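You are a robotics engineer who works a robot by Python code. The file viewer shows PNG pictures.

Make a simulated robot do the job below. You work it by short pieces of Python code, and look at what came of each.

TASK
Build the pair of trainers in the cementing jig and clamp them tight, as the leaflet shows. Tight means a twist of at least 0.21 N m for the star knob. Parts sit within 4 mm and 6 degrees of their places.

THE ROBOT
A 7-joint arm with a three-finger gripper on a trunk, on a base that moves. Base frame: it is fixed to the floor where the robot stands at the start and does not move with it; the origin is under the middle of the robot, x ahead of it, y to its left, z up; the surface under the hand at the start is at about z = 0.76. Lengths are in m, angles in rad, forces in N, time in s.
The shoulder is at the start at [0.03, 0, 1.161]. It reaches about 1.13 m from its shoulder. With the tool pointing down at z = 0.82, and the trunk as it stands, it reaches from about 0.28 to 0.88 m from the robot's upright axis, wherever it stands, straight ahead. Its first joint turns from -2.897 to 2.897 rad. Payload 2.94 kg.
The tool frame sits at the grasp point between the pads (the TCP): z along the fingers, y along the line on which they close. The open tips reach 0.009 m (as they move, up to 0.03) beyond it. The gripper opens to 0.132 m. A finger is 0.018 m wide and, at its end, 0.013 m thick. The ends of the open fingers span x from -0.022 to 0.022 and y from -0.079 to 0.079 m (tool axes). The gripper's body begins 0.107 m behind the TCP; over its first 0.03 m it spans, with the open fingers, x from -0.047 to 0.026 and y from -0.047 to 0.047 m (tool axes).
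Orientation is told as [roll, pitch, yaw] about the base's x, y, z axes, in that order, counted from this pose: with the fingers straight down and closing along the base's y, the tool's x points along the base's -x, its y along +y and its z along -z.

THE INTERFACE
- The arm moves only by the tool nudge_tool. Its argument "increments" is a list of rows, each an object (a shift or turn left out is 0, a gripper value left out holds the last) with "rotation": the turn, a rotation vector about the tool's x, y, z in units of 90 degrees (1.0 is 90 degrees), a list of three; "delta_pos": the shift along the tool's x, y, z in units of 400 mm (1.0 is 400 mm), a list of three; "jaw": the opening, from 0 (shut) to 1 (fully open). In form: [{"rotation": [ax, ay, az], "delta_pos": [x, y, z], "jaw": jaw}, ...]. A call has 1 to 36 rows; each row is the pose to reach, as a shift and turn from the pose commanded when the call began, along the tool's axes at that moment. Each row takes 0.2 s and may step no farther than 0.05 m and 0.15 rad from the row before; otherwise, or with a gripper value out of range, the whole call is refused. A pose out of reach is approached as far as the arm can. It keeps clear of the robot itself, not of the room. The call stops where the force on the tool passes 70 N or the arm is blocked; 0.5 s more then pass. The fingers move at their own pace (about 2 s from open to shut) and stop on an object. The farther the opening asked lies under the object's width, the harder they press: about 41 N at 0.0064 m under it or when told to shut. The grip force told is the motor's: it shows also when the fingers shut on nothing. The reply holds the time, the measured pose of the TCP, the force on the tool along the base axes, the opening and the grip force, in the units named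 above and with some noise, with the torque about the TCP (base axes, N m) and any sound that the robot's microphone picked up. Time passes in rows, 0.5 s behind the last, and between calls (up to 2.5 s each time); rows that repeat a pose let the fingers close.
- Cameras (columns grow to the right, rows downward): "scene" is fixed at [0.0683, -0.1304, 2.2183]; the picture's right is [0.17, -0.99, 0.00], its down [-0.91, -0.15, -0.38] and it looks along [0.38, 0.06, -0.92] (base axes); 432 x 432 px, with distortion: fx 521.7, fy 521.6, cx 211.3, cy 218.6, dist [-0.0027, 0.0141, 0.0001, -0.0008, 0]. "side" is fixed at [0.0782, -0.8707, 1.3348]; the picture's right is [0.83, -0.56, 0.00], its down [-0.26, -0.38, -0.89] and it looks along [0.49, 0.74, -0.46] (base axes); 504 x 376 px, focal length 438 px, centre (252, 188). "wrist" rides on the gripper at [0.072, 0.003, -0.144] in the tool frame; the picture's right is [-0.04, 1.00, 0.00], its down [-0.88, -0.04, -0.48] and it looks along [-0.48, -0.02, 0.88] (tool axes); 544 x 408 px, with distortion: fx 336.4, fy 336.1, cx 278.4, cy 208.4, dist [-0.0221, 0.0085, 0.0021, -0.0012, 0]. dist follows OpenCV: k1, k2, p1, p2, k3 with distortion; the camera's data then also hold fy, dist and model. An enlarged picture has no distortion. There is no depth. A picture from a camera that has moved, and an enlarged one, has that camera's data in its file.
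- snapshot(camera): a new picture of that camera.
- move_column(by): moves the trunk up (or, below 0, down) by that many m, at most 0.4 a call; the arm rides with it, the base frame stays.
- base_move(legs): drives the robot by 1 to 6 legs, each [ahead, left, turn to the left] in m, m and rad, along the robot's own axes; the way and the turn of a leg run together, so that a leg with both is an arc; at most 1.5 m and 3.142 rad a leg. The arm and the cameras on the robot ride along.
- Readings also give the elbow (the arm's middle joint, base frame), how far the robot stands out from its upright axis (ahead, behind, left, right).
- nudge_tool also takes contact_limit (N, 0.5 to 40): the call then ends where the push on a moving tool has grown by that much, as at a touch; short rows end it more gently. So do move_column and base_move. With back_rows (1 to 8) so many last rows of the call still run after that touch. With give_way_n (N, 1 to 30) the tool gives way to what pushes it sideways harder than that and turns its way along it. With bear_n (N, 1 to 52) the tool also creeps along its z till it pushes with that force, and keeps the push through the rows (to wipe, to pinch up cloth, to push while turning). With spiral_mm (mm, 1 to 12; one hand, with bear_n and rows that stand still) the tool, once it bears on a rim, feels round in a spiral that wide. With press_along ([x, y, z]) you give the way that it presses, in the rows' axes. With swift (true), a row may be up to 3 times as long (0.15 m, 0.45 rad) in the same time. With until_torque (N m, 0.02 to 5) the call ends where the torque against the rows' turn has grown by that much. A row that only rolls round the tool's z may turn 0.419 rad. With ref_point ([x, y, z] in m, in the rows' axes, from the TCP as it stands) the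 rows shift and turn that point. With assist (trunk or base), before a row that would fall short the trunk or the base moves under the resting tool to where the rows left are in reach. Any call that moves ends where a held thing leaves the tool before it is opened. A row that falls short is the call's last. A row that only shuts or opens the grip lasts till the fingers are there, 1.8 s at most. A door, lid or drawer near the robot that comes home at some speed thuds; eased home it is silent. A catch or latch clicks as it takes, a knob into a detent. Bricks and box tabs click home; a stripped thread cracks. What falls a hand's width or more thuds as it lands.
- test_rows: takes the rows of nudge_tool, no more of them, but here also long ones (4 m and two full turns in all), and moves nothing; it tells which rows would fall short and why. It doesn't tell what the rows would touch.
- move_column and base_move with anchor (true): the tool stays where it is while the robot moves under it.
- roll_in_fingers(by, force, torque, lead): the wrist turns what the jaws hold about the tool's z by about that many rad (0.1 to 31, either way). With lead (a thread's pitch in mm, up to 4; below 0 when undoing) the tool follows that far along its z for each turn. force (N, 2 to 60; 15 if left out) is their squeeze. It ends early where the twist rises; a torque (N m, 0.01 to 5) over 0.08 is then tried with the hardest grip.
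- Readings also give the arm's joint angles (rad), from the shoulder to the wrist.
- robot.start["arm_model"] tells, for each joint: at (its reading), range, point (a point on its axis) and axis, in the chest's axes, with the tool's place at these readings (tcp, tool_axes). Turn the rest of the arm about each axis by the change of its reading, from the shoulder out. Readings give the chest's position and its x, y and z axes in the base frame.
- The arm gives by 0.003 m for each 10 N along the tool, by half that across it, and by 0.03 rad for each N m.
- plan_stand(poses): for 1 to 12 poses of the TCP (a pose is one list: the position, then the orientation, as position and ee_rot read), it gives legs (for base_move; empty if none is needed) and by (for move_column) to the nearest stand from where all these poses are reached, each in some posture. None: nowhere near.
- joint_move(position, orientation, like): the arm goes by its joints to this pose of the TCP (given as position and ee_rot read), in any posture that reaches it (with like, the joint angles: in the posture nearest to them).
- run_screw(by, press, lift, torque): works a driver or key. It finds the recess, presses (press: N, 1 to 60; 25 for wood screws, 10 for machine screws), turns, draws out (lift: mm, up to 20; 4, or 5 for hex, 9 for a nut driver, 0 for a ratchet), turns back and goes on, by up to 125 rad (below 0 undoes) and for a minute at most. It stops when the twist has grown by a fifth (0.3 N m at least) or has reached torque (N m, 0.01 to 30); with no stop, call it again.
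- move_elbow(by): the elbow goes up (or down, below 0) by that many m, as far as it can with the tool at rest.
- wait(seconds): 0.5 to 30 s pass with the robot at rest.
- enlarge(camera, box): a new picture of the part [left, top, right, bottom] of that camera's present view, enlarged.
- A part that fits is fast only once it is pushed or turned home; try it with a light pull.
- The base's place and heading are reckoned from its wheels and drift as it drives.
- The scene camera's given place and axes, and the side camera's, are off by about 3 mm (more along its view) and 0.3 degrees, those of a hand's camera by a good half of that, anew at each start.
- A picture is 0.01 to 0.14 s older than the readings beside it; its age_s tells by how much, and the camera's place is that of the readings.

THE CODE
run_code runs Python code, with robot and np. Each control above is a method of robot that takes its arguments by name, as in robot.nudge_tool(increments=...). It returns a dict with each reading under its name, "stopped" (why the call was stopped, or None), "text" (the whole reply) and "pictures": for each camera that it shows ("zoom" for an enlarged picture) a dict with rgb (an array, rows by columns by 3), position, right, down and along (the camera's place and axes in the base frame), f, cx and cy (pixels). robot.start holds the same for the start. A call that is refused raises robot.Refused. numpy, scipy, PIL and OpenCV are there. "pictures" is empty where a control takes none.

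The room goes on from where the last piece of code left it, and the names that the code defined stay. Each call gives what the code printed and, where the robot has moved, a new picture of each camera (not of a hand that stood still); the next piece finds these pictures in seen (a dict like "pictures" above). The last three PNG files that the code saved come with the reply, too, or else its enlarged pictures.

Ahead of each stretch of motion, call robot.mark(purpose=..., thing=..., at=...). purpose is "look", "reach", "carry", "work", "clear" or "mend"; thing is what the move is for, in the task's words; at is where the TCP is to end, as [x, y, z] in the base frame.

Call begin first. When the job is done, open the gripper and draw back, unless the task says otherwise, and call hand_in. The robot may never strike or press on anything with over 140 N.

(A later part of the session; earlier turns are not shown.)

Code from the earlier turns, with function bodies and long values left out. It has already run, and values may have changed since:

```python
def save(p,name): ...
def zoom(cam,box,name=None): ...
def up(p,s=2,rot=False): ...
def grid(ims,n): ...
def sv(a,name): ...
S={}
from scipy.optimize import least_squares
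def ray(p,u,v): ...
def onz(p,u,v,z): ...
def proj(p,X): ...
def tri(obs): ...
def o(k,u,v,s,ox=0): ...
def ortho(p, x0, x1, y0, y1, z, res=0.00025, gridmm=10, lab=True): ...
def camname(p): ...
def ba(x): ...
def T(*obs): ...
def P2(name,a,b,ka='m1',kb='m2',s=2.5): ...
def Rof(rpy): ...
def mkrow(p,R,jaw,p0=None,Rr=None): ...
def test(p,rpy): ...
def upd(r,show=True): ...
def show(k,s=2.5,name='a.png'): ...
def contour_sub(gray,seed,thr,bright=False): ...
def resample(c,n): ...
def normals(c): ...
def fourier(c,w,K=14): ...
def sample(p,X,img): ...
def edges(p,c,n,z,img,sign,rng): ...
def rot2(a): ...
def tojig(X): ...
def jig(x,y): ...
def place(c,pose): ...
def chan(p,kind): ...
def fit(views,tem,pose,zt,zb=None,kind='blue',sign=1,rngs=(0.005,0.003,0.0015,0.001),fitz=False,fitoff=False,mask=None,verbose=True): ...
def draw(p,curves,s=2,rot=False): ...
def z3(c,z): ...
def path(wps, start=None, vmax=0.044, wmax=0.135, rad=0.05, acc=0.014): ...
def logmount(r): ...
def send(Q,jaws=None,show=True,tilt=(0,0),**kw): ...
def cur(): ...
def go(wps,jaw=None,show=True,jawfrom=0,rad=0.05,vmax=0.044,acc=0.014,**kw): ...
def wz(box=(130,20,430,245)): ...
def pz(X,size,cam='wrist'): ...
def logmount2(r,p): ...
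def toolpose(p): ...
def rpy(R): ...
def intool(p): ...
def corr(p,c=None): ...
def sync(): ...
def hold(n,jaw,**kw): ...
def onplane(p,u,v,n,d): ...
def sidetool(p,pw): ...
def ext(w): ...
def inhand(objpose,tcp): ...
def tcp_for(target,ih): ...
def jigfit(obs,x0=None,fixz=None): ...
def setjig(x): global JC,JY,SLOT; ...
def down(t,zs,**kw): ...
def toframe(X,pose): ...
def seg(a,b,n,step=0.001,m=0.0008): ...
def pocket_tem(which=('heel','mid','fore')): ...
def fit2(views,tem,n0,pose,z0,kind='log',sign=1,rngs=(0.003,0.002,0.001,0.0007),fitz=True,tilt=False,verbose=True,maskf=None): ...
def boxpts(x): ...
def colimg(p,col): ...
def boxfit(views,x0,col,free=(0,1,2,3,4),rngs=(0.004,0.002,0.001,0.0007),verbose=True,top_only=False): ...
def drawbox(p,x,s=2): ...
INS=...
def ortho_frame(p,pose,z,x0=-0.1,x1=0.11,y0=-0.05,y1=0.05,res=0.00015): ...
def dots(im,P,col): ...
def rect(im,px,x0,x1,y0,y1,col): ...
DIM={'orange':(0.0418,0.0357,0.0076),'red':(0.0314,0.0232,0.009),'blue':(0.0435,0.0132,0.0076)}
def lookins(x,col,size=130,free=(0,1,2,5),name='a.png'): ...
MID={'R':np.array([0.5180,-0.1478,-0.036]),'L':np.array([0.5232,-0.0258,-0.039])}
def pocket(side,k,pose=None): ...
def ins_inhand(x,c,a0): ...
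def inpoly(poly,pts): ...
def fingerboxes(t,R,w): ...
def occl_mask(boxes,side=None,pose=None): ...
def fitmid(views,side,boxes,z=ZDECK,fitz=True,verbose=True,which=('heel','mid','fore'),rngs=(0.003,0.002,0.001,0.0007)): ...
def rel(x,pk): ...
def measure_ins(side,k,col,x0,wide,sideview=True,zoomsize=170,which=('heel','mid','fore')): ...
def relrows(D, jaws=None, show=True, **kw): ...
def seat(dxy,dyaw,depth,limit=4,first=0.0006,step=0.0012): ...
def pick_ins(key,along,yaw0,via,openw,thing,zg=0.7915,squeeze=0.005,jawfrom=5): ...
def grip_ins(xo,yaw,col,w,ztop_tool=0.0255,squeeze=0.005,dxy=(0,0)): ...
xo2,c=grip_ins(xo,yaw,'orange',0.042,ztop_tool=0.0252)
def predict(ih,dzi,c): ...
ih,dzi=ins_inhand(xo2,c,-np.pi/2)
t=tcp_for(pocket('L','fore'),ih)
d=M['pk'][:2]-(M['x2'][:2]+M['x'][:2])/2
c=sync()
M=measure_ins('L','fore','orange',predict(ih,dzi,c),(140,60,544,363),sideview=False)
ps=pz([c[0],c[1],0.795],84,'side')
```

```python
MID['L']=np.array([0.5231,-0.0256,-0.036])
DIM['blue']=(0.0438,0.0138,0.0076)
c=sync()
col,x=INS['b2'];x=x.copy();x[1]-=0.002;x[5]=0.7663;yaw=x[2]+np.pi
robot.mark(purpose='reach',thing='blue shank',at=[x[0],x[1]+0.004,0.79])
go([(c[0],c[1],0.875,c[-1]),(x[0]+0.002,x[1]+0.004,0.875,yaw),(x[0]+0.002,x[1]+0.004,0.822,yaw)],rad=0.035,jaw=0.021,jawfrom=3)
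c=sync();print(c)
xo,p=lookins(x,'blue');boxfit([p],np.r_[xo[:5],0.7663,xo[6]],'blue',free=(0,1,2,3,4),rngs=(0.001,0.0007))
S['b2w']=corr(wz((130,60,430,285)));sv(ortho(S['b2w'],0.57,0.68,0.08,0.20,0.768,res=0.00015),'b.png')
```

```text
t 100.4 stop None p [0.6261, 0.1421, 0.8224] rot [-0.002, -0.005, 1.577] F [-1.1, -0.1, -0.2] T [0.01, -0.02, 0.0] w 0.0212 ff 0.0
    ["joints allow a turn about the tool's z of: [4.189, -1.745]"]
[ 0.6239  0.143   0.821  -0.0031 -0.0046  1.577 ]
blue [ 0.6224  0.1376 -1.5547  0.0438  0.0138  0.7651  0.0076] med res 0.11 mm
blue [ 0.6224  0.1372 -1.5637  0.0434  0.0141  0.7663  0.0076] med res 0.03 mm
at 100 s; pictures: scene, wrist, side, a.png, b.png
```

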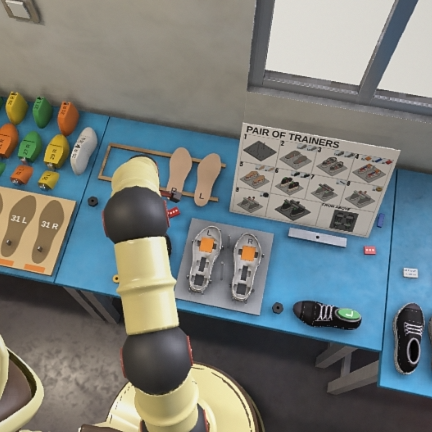

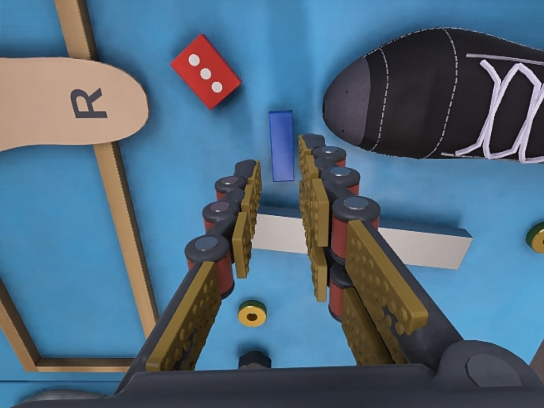

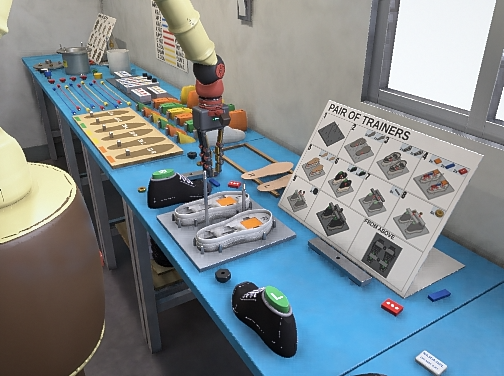

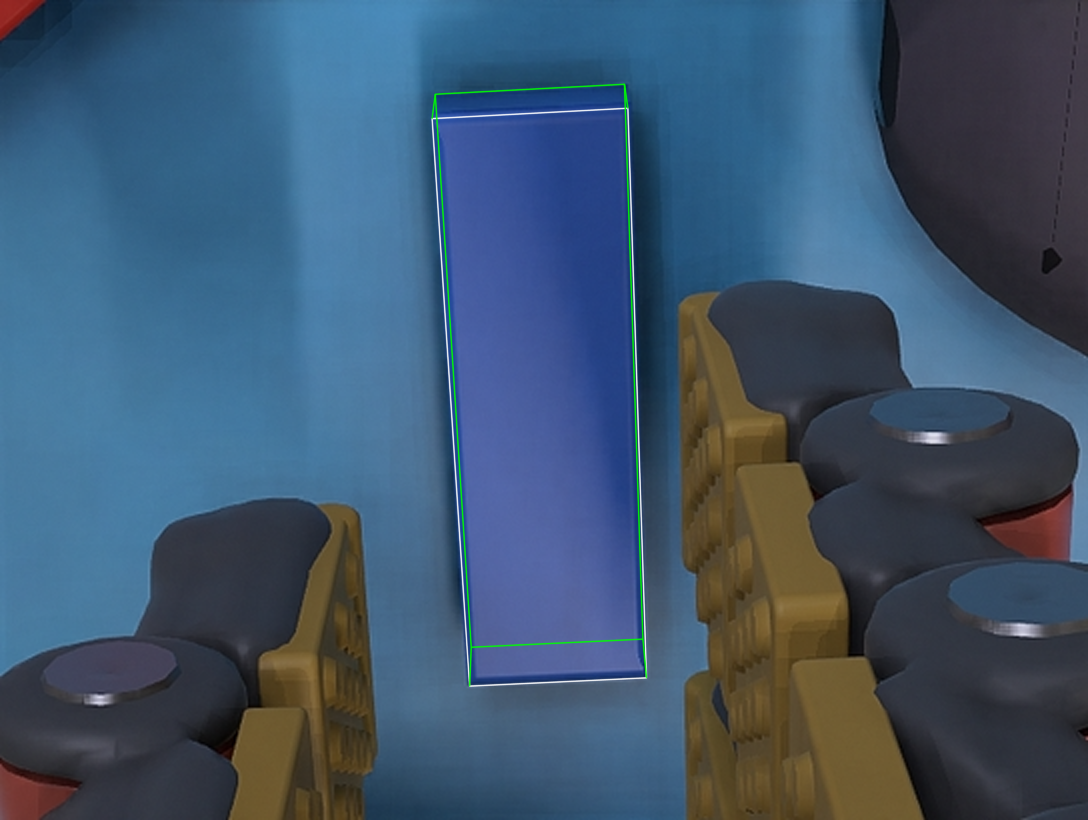

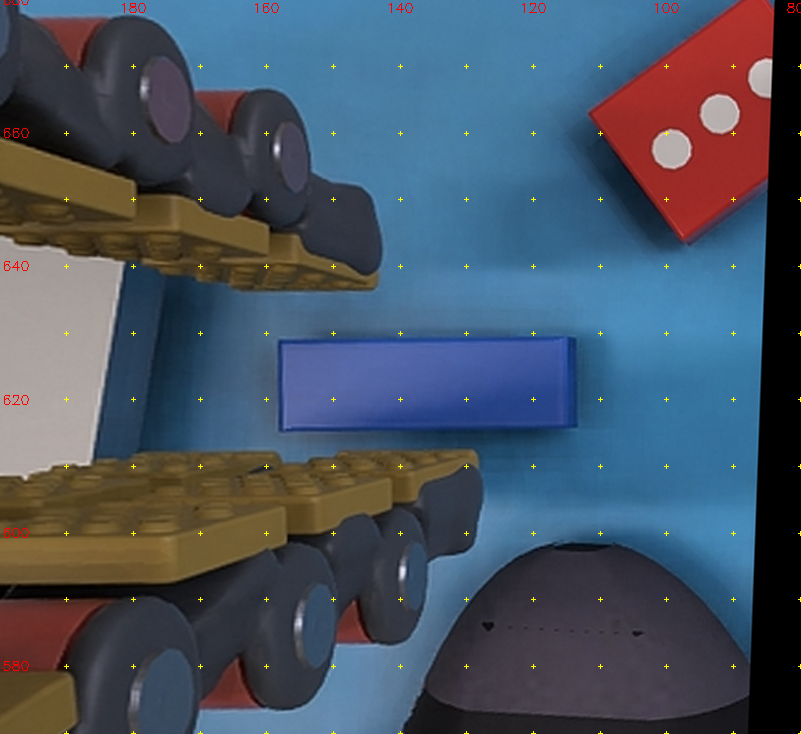

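```python
DIM['blue']=(0.0436,0.0141,0.0076)
xo,p=lookins(xo,'blue',name=None)
yaw=xo[2]+np.pi
r=go([(xo[0]+0.0006,xo[1]+0.006,0.7905,yaw)],jaw=0.018,contact_limit=4)
if not r['stopped']:
    send(np.array([cur()]*3),0.009)
c=sync();print(c);xo2,p=lookins(xo,'blue',size=150);print('top in tool',c[2]-xo2[5])
```

```text
blue [ 0.6224  0.1375 -1.565   0.0436  0.0141  0.7654  0.0076] med res 0.02 mm
t 102.0 stop None p [0.6242, 0.1421, 0.7905] rot [0.001, -0.005, 1.577] F [0.0, -0.1, -0.6] T [-0.01, -0.02, 0.0] w 0.018 ff 0.0
    ["joints allow a turn about the tool's z of: [4.189, -1.745]"]
t 103.4 stop None p [0.6237, 0.1435, 0.7911] rot [0.003, -0.003, 1.577] F [-0.3, 1.1, -0.2] T [-0.01, -0.02, 0.0] w 0.0141 ff 24.9
    ['mean force: [-0.07, -0.07, 0.29]', "joints allow a turn about the tool's z of: [4.189, -1.745]"]
[0.6238 0.1425 0.7922 0.0031 0.0004 1.5765]
blue [ 0.624   0.1368 -1.5571  0.0436  0.0141  0.7645  0.0076] med res 0.07 mm
top in tool 0.027702681328917067
at 103 s; pictures: scene, wrist, side, a.png
```

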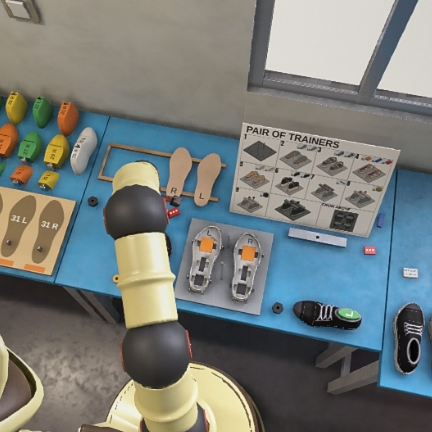

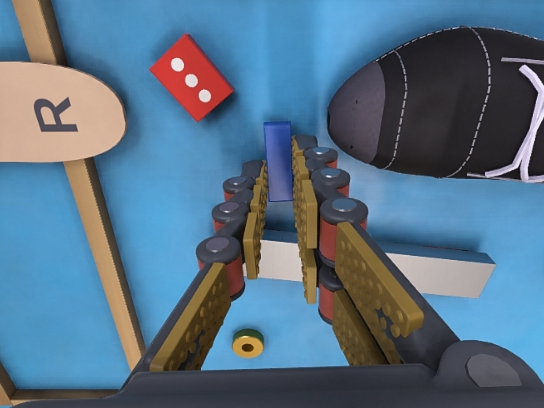

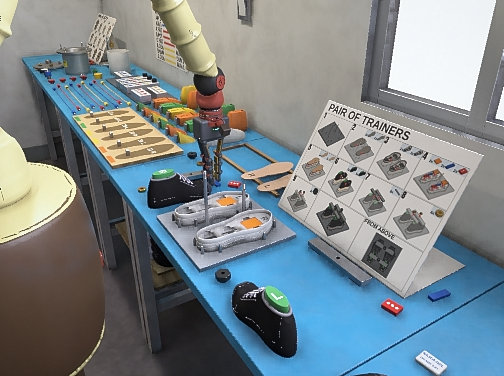

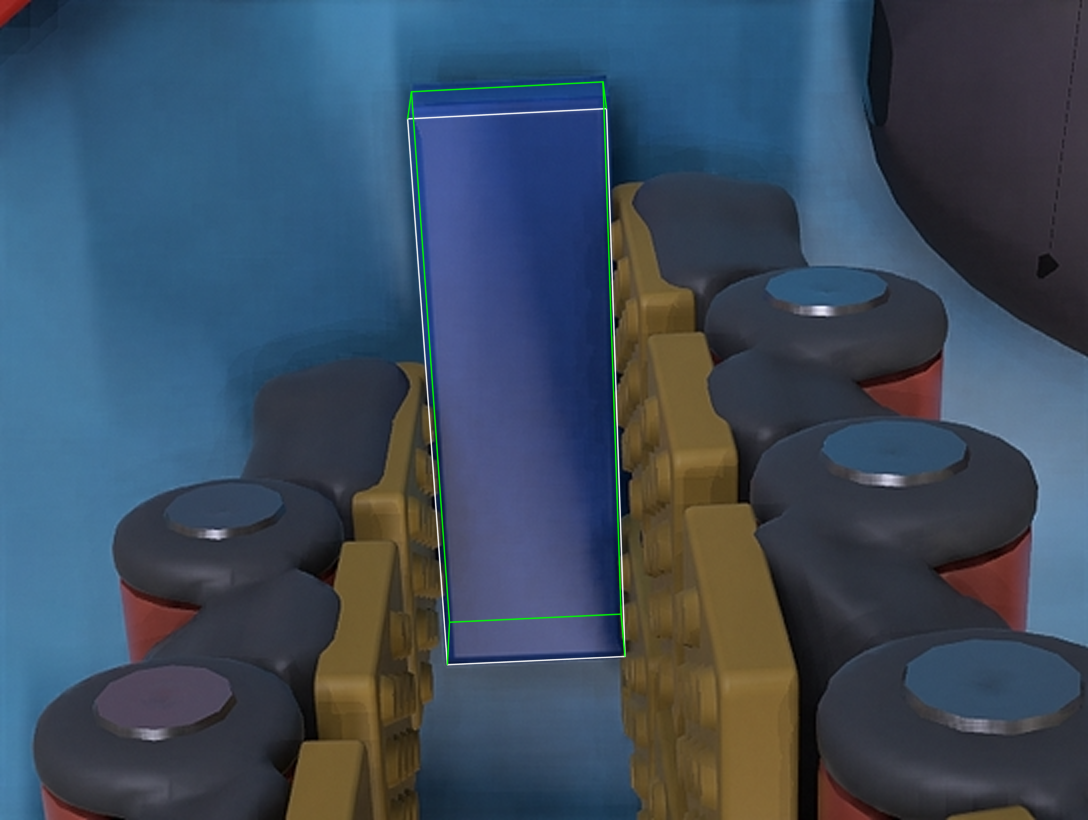

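```python
ps=pz([0.623,0.137,0.768],50,'side');sv(up(ps,2),'b.png')
def cornerfit(p,uvs,x0,free=(0,1,2,5)):
    # uvs: {corner index:(u,v)}
    x=np.array(x0,float);free=list(free)
    def f(y):
        xx=x.copy();xx[free]=y;q=proj(p,boxpts(xx));return np.concatenate([q[i]-np.array(v) for i,v in uvs.items()])
    s=least_squares(f,x[free],x_scale=0.001);x[free]=s.x;return x,np.abs(s.fun).max()
print(proj(p,boxpts(xo2))*2)
x=xo2.copy();x[3]=0.044;x[4]=0.014
print(cornerfit(p,{4:(605/2,76/2),5:(412/2,85/2),2:(447/2,664/2),3:(625/2,657/2)},x), cornerfit(p,{5:(605/2,76/2),4:(412/2,85/2),3:(447/2,664/2),2:(625/2,657/2)},x))
```

```text
[[407.6449 118.8251]
 [606.5563 108.5791]
 [624.9834 656.4876]
 [447.4302 664.741 ]
 [411.4845  91.7832]
 [602.9548  81.8733]
 [621.1386 614.1816]
 [449.5382 622.2251]]
(array([ 0.6243,  0.1509, -1.5588,  0.044 ,  0.014 ,  0.725 ,  0.0076]), np.float64(87.87326463818232)) (array([ 0.624 ,  0.1364, -1.5604,  0.044 ,  0.014 ,  0.7648,  0.0076]), np.float64(0.5914414949686773))
at 103 s; pictures: b.png
```

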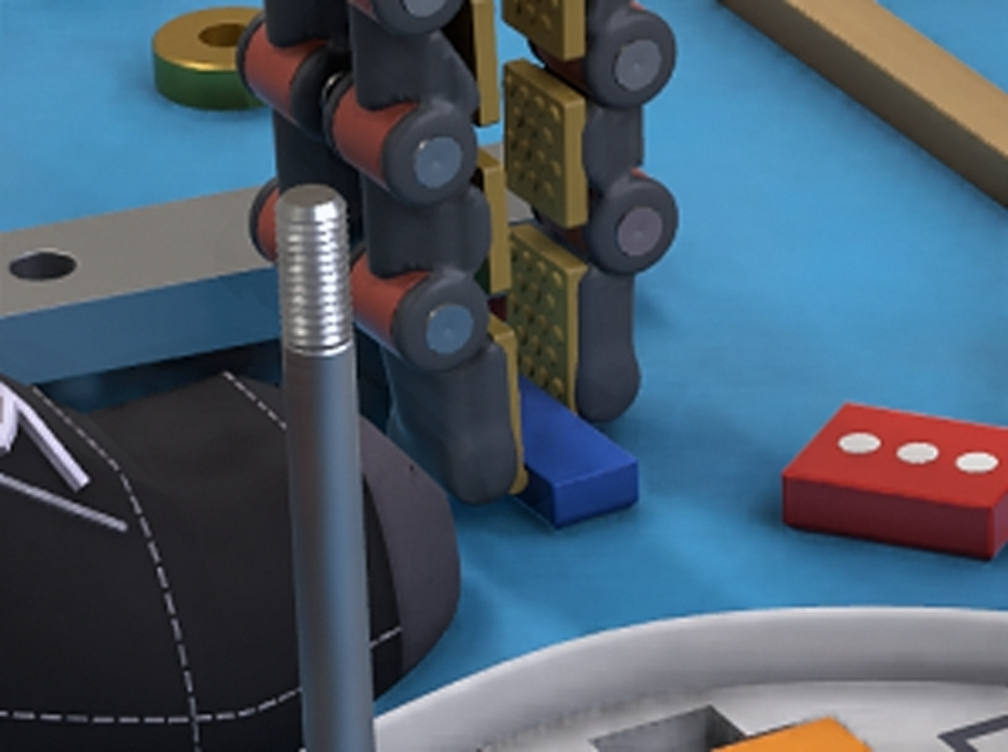

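```python
DIM['blue']=(0.0436,0.0139,0.0072)
xo2,e=cornerfit(p,{5:(605/2,76/2),4:(412/2,85/2),3:(447/2,664/2),2:(625/2,657/2)},np.r_[xo2[:3],DIM['blue'][:2],xo2[5],DIM['blue'][2]]);print(xo2,e)
ih,dzi=ins_inhand(xo2,c,0);t=tcp_for(pocket('L','mid'),ih);print(ih,dzi,t)
robot.mark(purpose='carry',thing='blue shank',at=[t[0],t[1],0.823])
r=go([(c[0],c[1],0.865,c[-1]),(0.56,0.01,0.88,0.5),(t[0],t[1],0.875,t[2]),(t[0],t[1],0.8305,t[2])],rad=[0.04,0.04,0.03])
c=sync();print(c)
M=measure_ins('L','mid','blue',predict(ih,dzi,c),(140,50,420,260))
```

```text
[ 0.6239  0.1357 -1.5605  0.0436  0.0139  0.7666  0.0072] 0.34834412431183637
[-0.0068 -0.0001  0.0046] 0.02556863951171584 [ 0.5145 -0.0253 -0.0406]
t 107.3 stop None p [0.514, -0.0265, 0.8297] rot [-0.002, -0.001, -0.04] F [-0.3, 0.2, -0.5] T [-0.02, -0.05, 0.01] w 0.0141 ff 26.2
    ["joints allow a turn about the tool's z of: [2.793, -2.967]"]
[ 0.5123 -0.023   0.8294 -0.0012  0.0025 -0.0383]
blue [ 0.5079 -0.0231 -0.0254  0.0436  0.0139  0.7994  0.0072] med res 0.09 mm
fit2 [ 0.5218 -0.0237 -0.0267] z 0.7939 slope 0.0000 rms 0.07mm n=110/796
wrist: offset mm/deg [1.4973 0.2128 0.0751] gap -1.7
fit2 [ 0.5201 -0.0279 -0.0392] z 0.7939 slope 0.0000 rms 0.10mm n=108/398
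blue [ 0.5064 -0.023  -0.0222  0.0424  0.0139  0.8032  0.0072] med res 0.01 mm
both : offset mm/deg [0.0199 0.2193 0.2611] gap 2.1
at 107 s; pictures: scene, wrist, side, a.png, b.png
```

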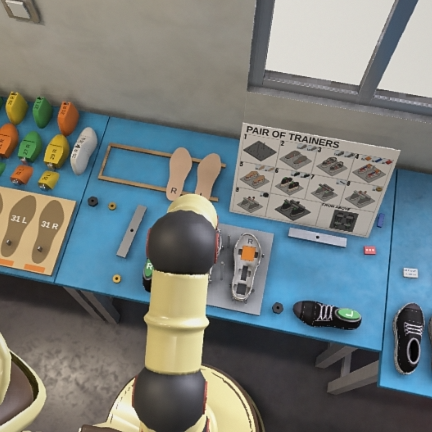

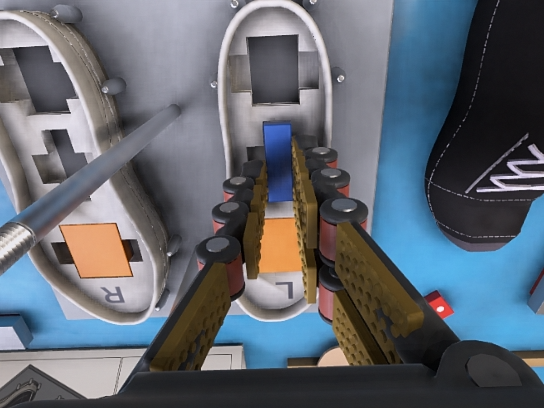

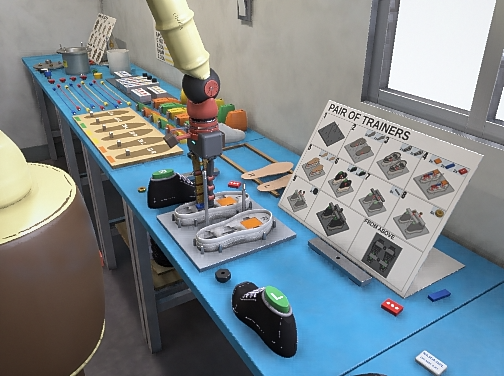

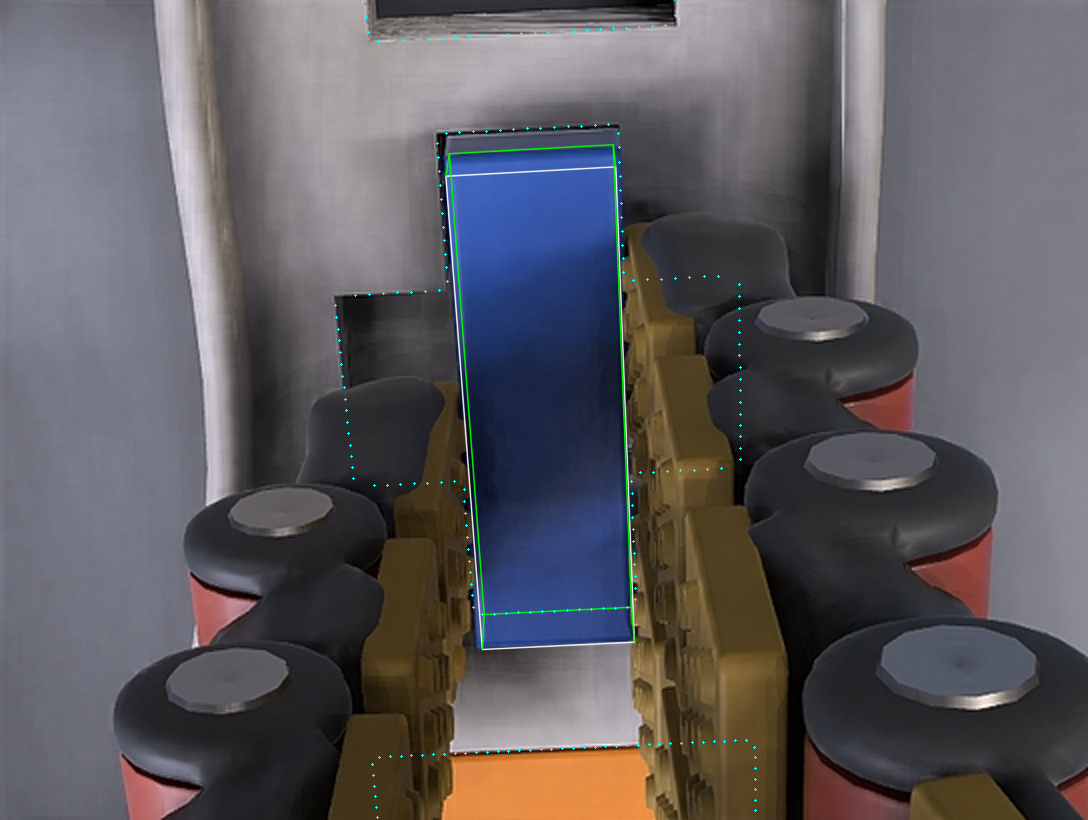

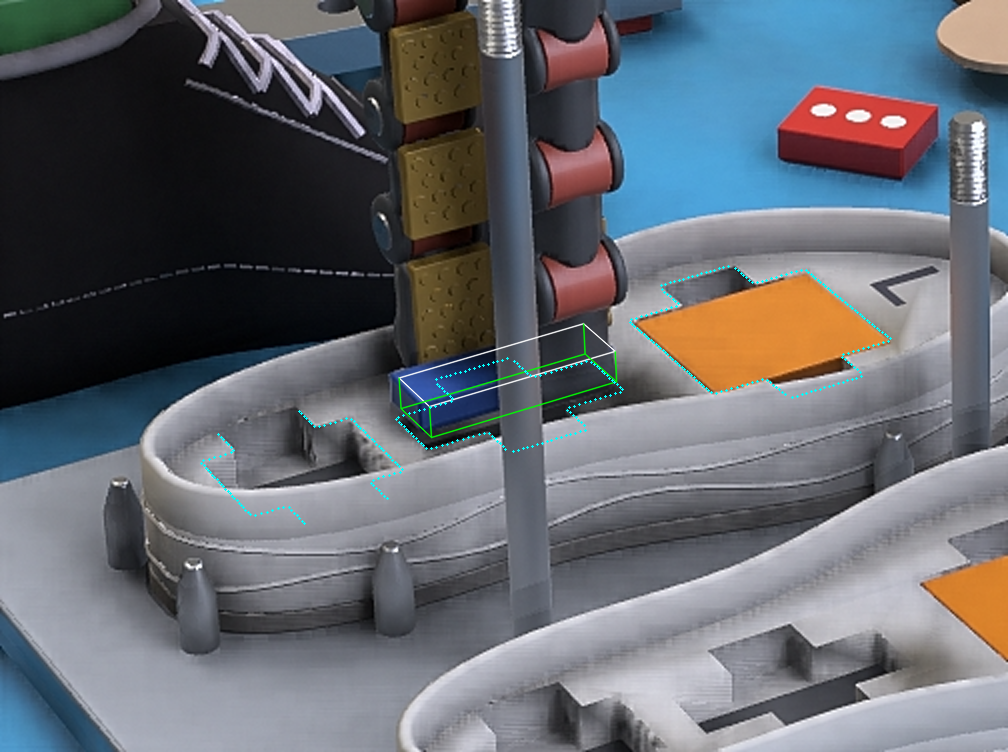

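```python
p=M['p'];x0=predict(ih,dzi,c);x0[3:5]=DIM['blue'][:2];x0[6]=DIM['blue'][2]
print((proj(p,boxpts(x0))*2).round())
ps=pz([0.495,-0.024,0.80],42,'side');a=up(ps,2)
pp=pz(np.r_[x0[0]-0.02,x0[1],x0[5]],90);b=up(pp,2)
sv(a,'a.png');sv(b,'b.png')
```

```text
[[635. 641.]
 [479. 648.]
 [446. 160.]
 [621. 152.]
 [632. 606.]
 [481. 612.]
 [449. 137.]
 [618. 129.]]
at 107 s; pictures: a.png, b.png
```

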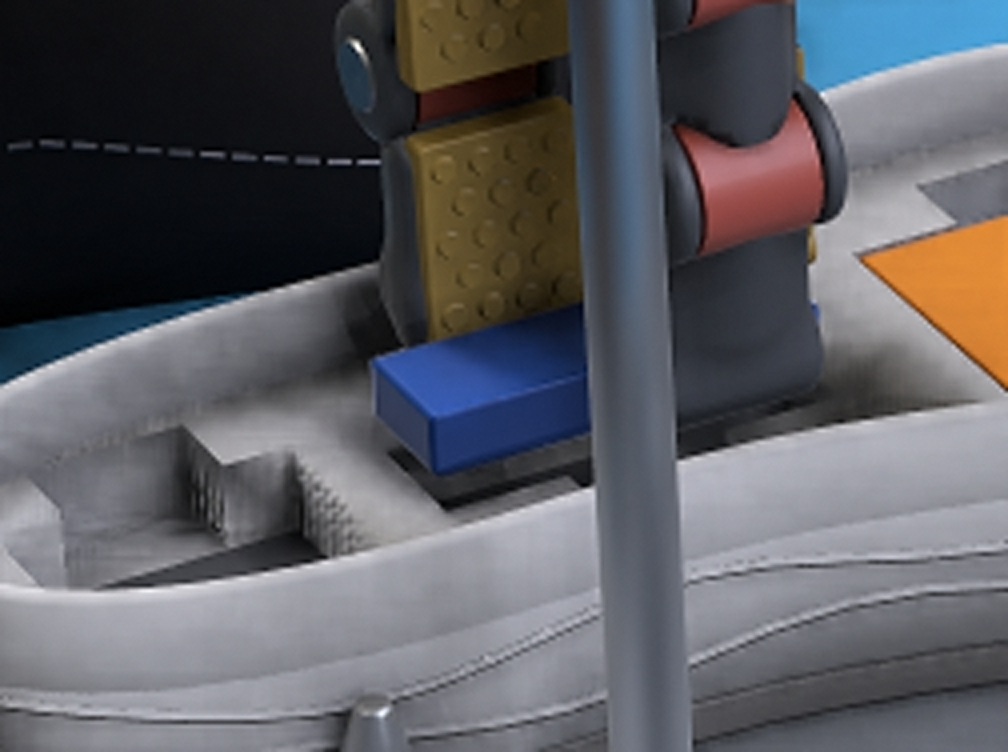

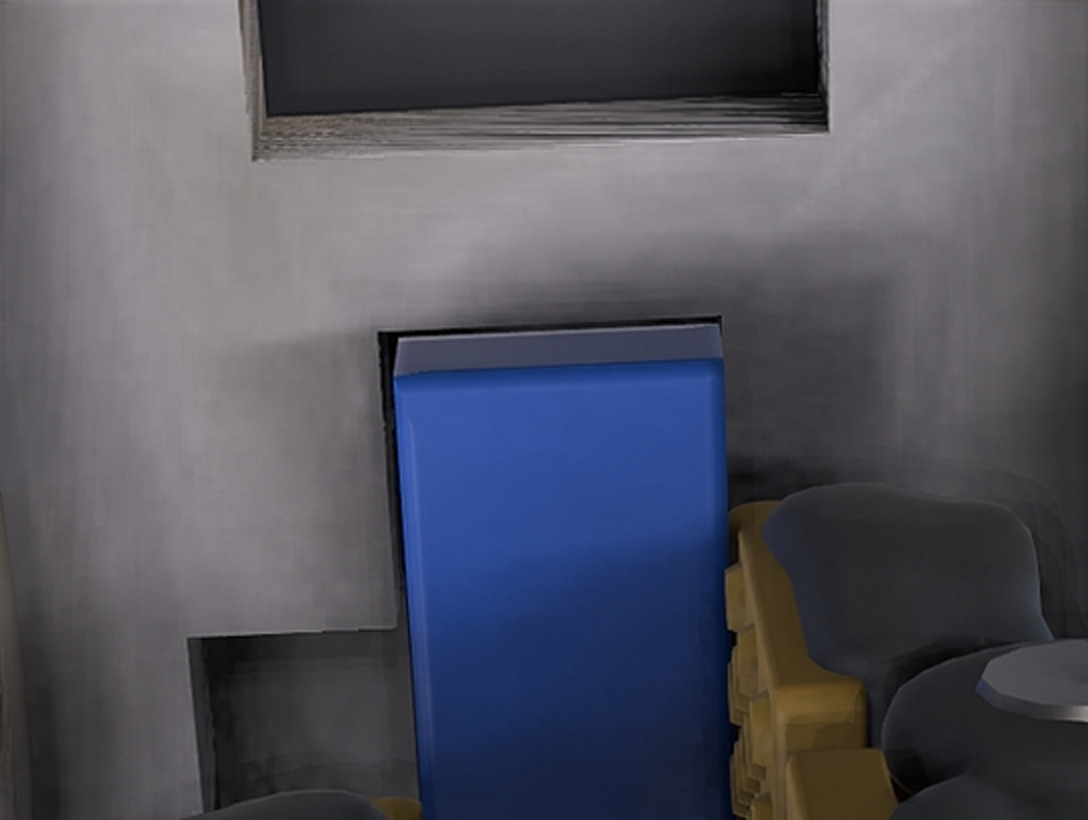

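```python
def cornerrel(pp,ps,pk_w,pk_s,in_w,in_s,yaw):
    out=[]
    for a,b,c_,d_ in zip(pk_w,pk_s,in_w,in_s):
        P,_=tri([(pp,a[0]/2,a[1]/2),(ps,b[0]/2,b[1]/2)]);Q,_=tri([(pp,c_[0]/2,c_[1]/2),(ps,d_[0]/2,d_[1]/2)])
        e=Q-P;out.append(np.r_[e[:2]@rot2(yaw),e[2]]*1000)
    return np.array(out)
print(cornerrel(pp,ps,[(379,332),(721,316)],[(447,512),(385,452)],[(398,338),(719,324)],[(437,475),(374,415)],-0.03))
xb,e=cornerfit(p,{0:(634/2,642/2),1:(483/2,649/2),6:(445/2,137/2),7:(618/2,130/2)},x0);print(xb,e,rel(xb,M['pk']),xb[5]-xb[6]-M['zm'])
```

```text
[[-0.5192  1.0276  3.9481]
 [-0.9161 -0.1812  4.7899]]
[ 0.5054 -0.0229 -0.0279  0.0436  0.0139  0.8042  0.0072] 1.43839940962215 [-0.9998  0.3606 -0.0656] 0.00305063297281305
at 107 s; pictures: none, as the robot has not moved
```

```python
r=seat(rot2(-0.03)@np.array([0.0012,-0.0004]),0,0.0095)
c=sync();print(c)
ps=pz([0.495,-0.024,0.80],42,'side');pp=pz(np.r_[x0[0]-0.02,x0[1],0.797],90)
sv(up(ps,1.5),'a.png');sv(up(pp,1.5),'b.png')
```

```text
t 109.5 stop stopped in row 9: the force on the tool changed by as much as was asked; the commanded pose now lies on the row's line, as far along as the tool got p [0.5161, -0.0264, 0.8223] rot [0.001, 0.002, -0.037] F [-1.4, 0.8, 1.5] T [0.04, -0.07, 0.05] w 0.0141 ff 25.7
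    ["joints allow a turn about the tool's z of: [2.793, -2.967]", "stopped in row 9: the force on the tool changed by as much as was asked; the commanded pose now lies on the row's line, as far along as the tool got"]
[ 0.5149 -0.0265  0.8224  0.001   0.0024 -0.0388]
at 110 s; pictures: scene, wrist, side, a.png, b.png
```

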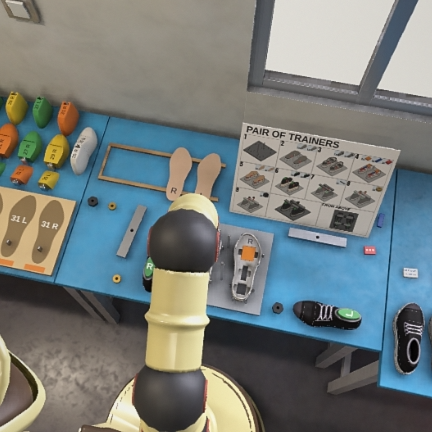

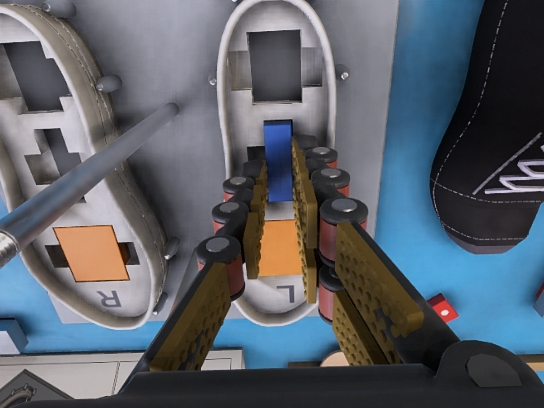

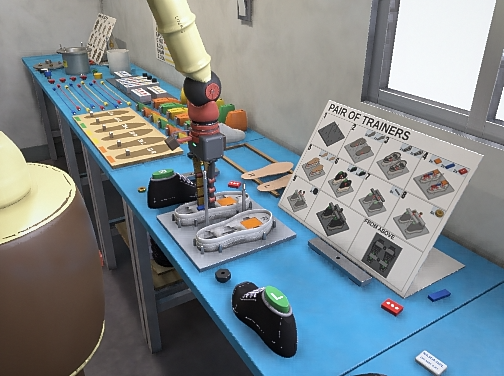

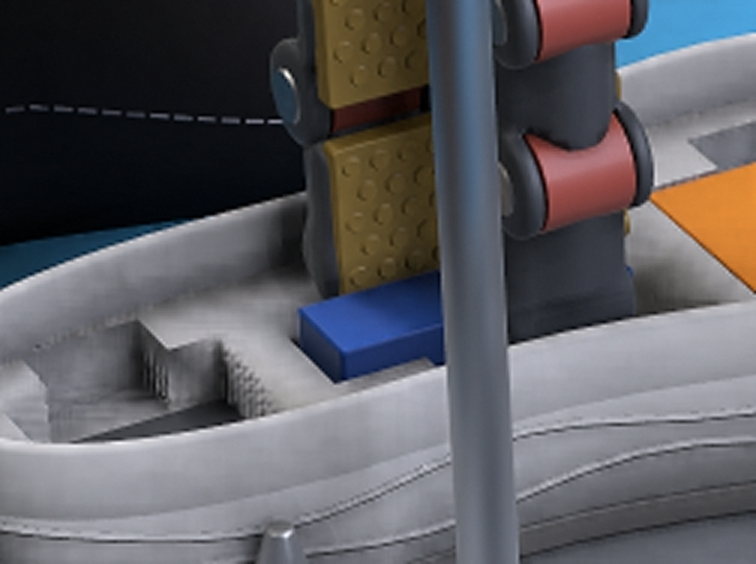

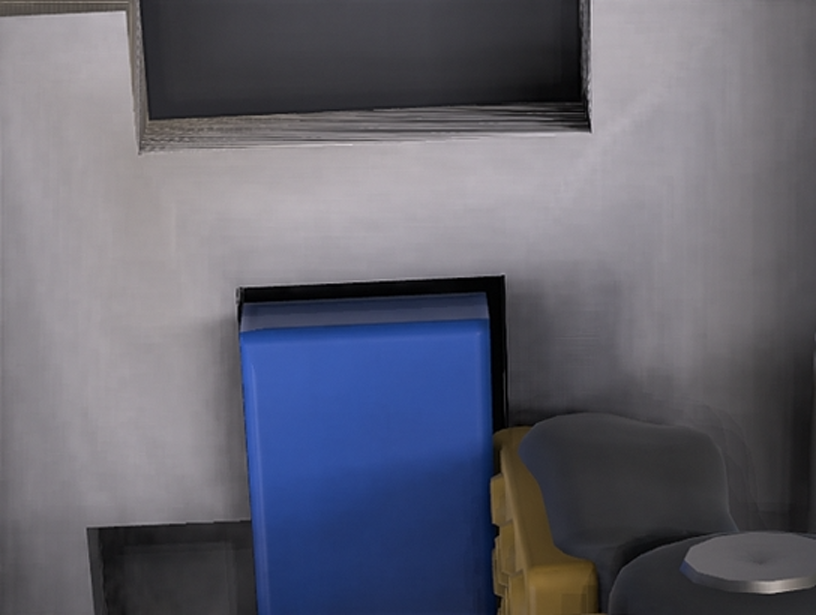

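```python
robot.mark(purpose='clear',thing='blue shank',at=[c[0],c[1],0.87])
r=relrows([[0,0,0.0005,0]]*2,0.020)
S['i2']=corr(wz((190,100,370,235)));show('i2',2,'a.png')
```

```text
t 110.9 stop None p [0.5168, -0.0254, 0.8254] rot [0.001, 0.002, -0.037] F [0.2, 0.4, 1.7] T [0.04, -0.02, 0.0] w 0.0201 ff 0.0
    ["joints allow a turn about the tool's z of: [2.793, -2.967]"]
at 111 s; pictures: scene, wrist, side, a.png
```

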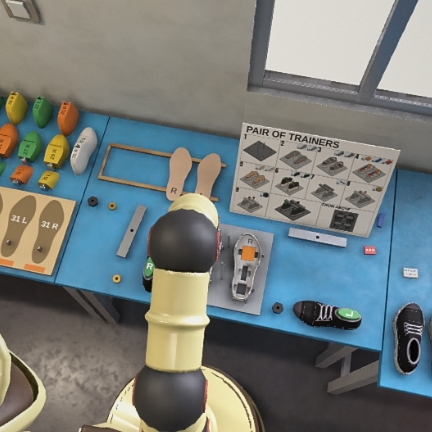

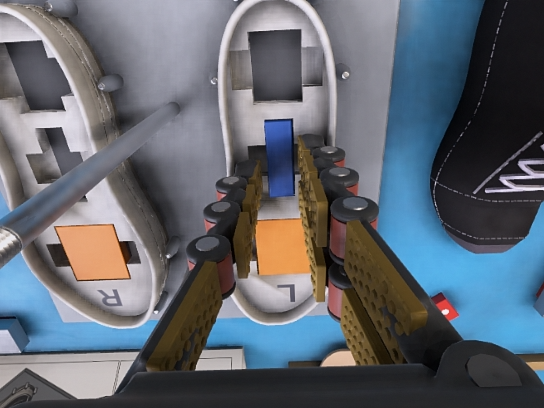

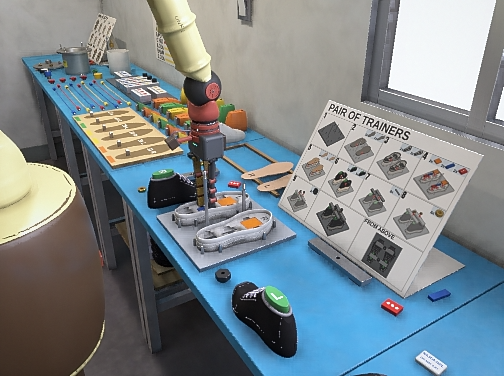

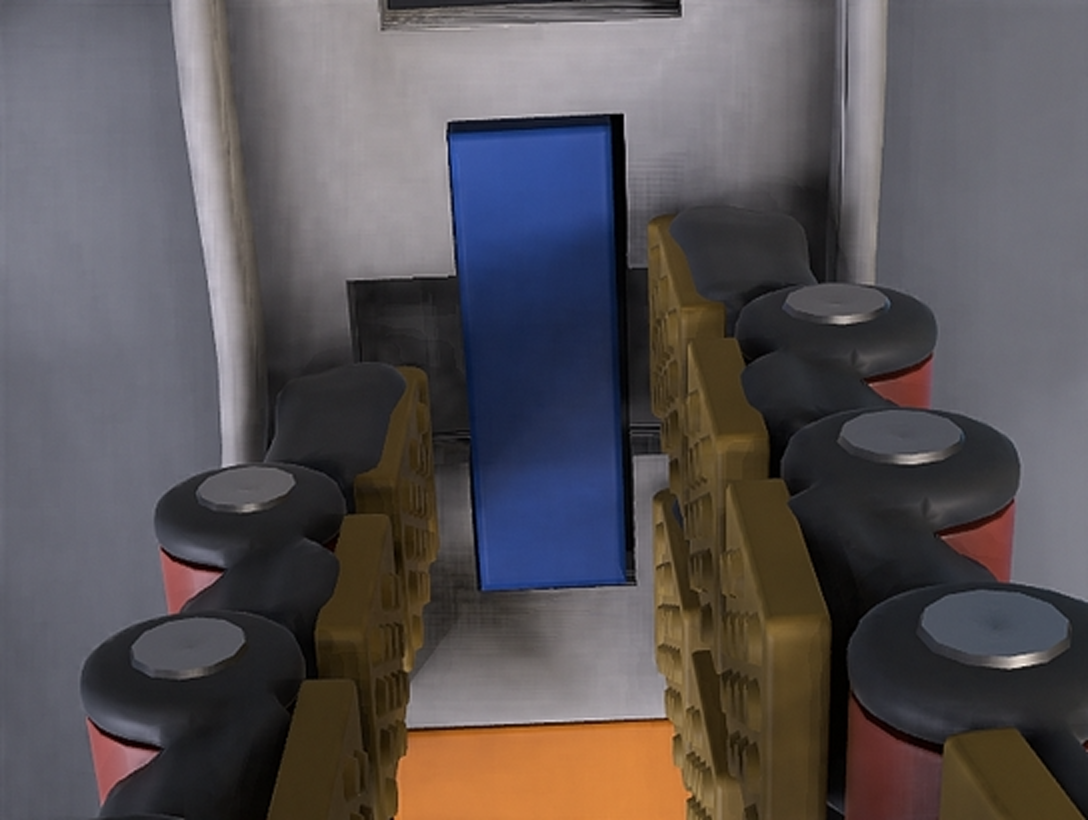

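```python
DIM['red']=(0.0318,0.0238,0.009)
c=sync()
xo,yaw=pick_ins('r2',True,0.5,lambda x,yaw:[(c[0],c[1]+0.002,0.875,c[-1]),(x[0],x[1],0.875,yaw)],0.039,'red heel pad')
xo,p=lookins(xo,'red');boxfit([p],np.r_[xo[:5],0.7677,xo[6]],'red',free=(0,1,2,3,4),rngs=(0.001,0.0007))
```

```text
t 113.3 stop None p [0.6635, 0.0919, 0.8113] rot [0.0, 0.0, 0.631] F [0.2, -0.8, 0.2] T [0.01, 0.01, 0.0] w 0.0413 ff 0.0
    ["joints allow a turn about the tool's z of: [3.316, -2.618]"]
red [ 0.6631  0.0908 -0.9383  0.0318  0.0238  0.7686  0.009 ] med res 0.05 mm
[ 0.6639  0.093   0.8123 -0.0005 -0.      0.6317]
red [ 0.6631  0.0908 -0.9382  0.0318  0.0238  0.7686  0.009 ] med res 0.06 mm
red [ 0.6635  0.0911 -0.9373  0.032   0.0236  0.7677  0.009 ] med res 0.02 mm
at 113 s; pictures: scene, wrist, side, a.png
```

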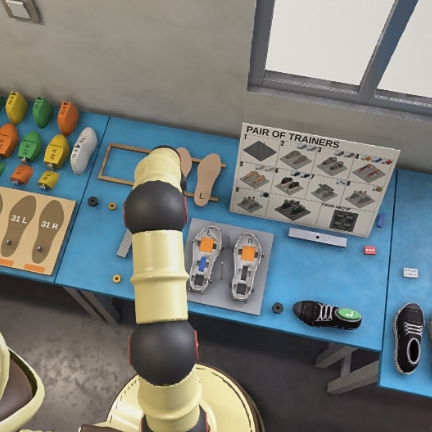

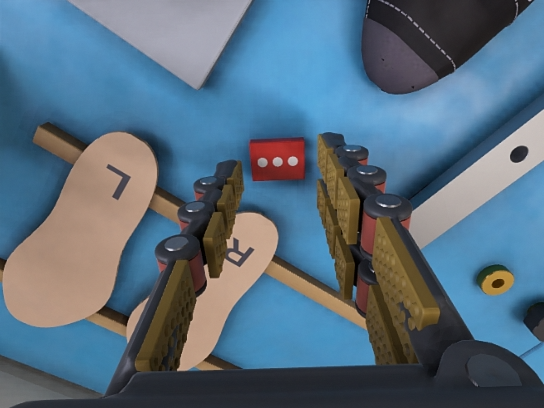

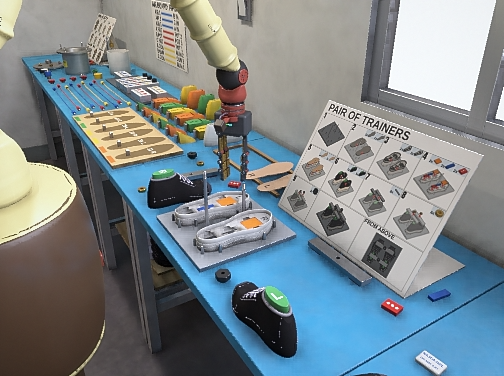

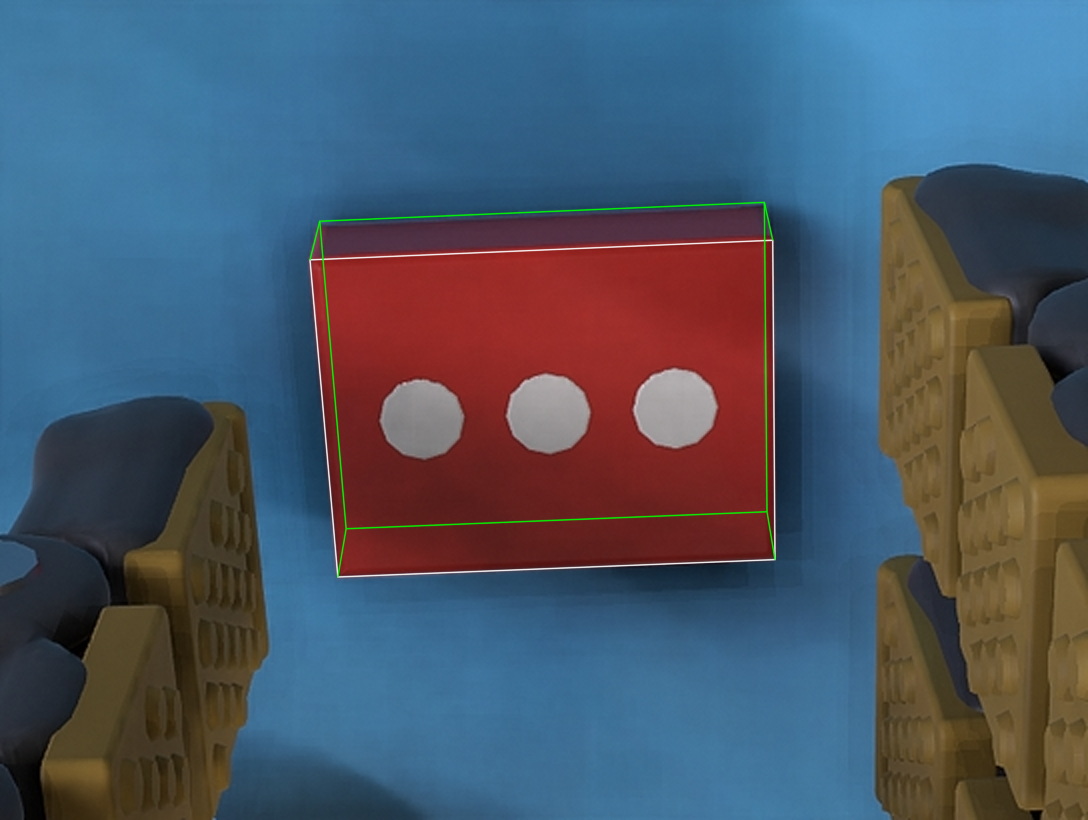

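```python
DIM['red']=(0.032,0.0237,0.0088)
xo,p=lookins(xo,'red',name=None)
xo2,c=grip_ins(np.r_[xo[:5],0.7677,xo[6]],yaw,'red',0.032,ztop_tool=0.0253)
ps=pz([xo[0],xo[1],0.77],42,'side');sv(up(ps,1.5),'b.png')
```

```text
red [ 0.6635  0.0911 -0.9371  0.032   0.0237  0.7676  0.0088] med res 0.02 mm
t 115.7 stop None p [0.6632, 0.0905, 0.7926] rot [-0.002, 0.002, 0.631] F [-0.1, 0.2, 0.2] T [-0.01, 0.02, 0.02] w 0.032 ff 23.2
    ['mean force: [0.12, -0.2, -0.01]', "joints allow a turn about the tool's z of: [3.316, -2.618]"]
[ 0.6633  0.0912  0.7921 -0.0006  0.0021  0.6308]
red [ 0.664   0.0916 -0.9394  0.032   0.0237  0.7664  0.0088] med res 0.04 mm
top in tool 0.025792278752607922
at 116 s; pictures: scene, wrist, side, a.png, b.png
```

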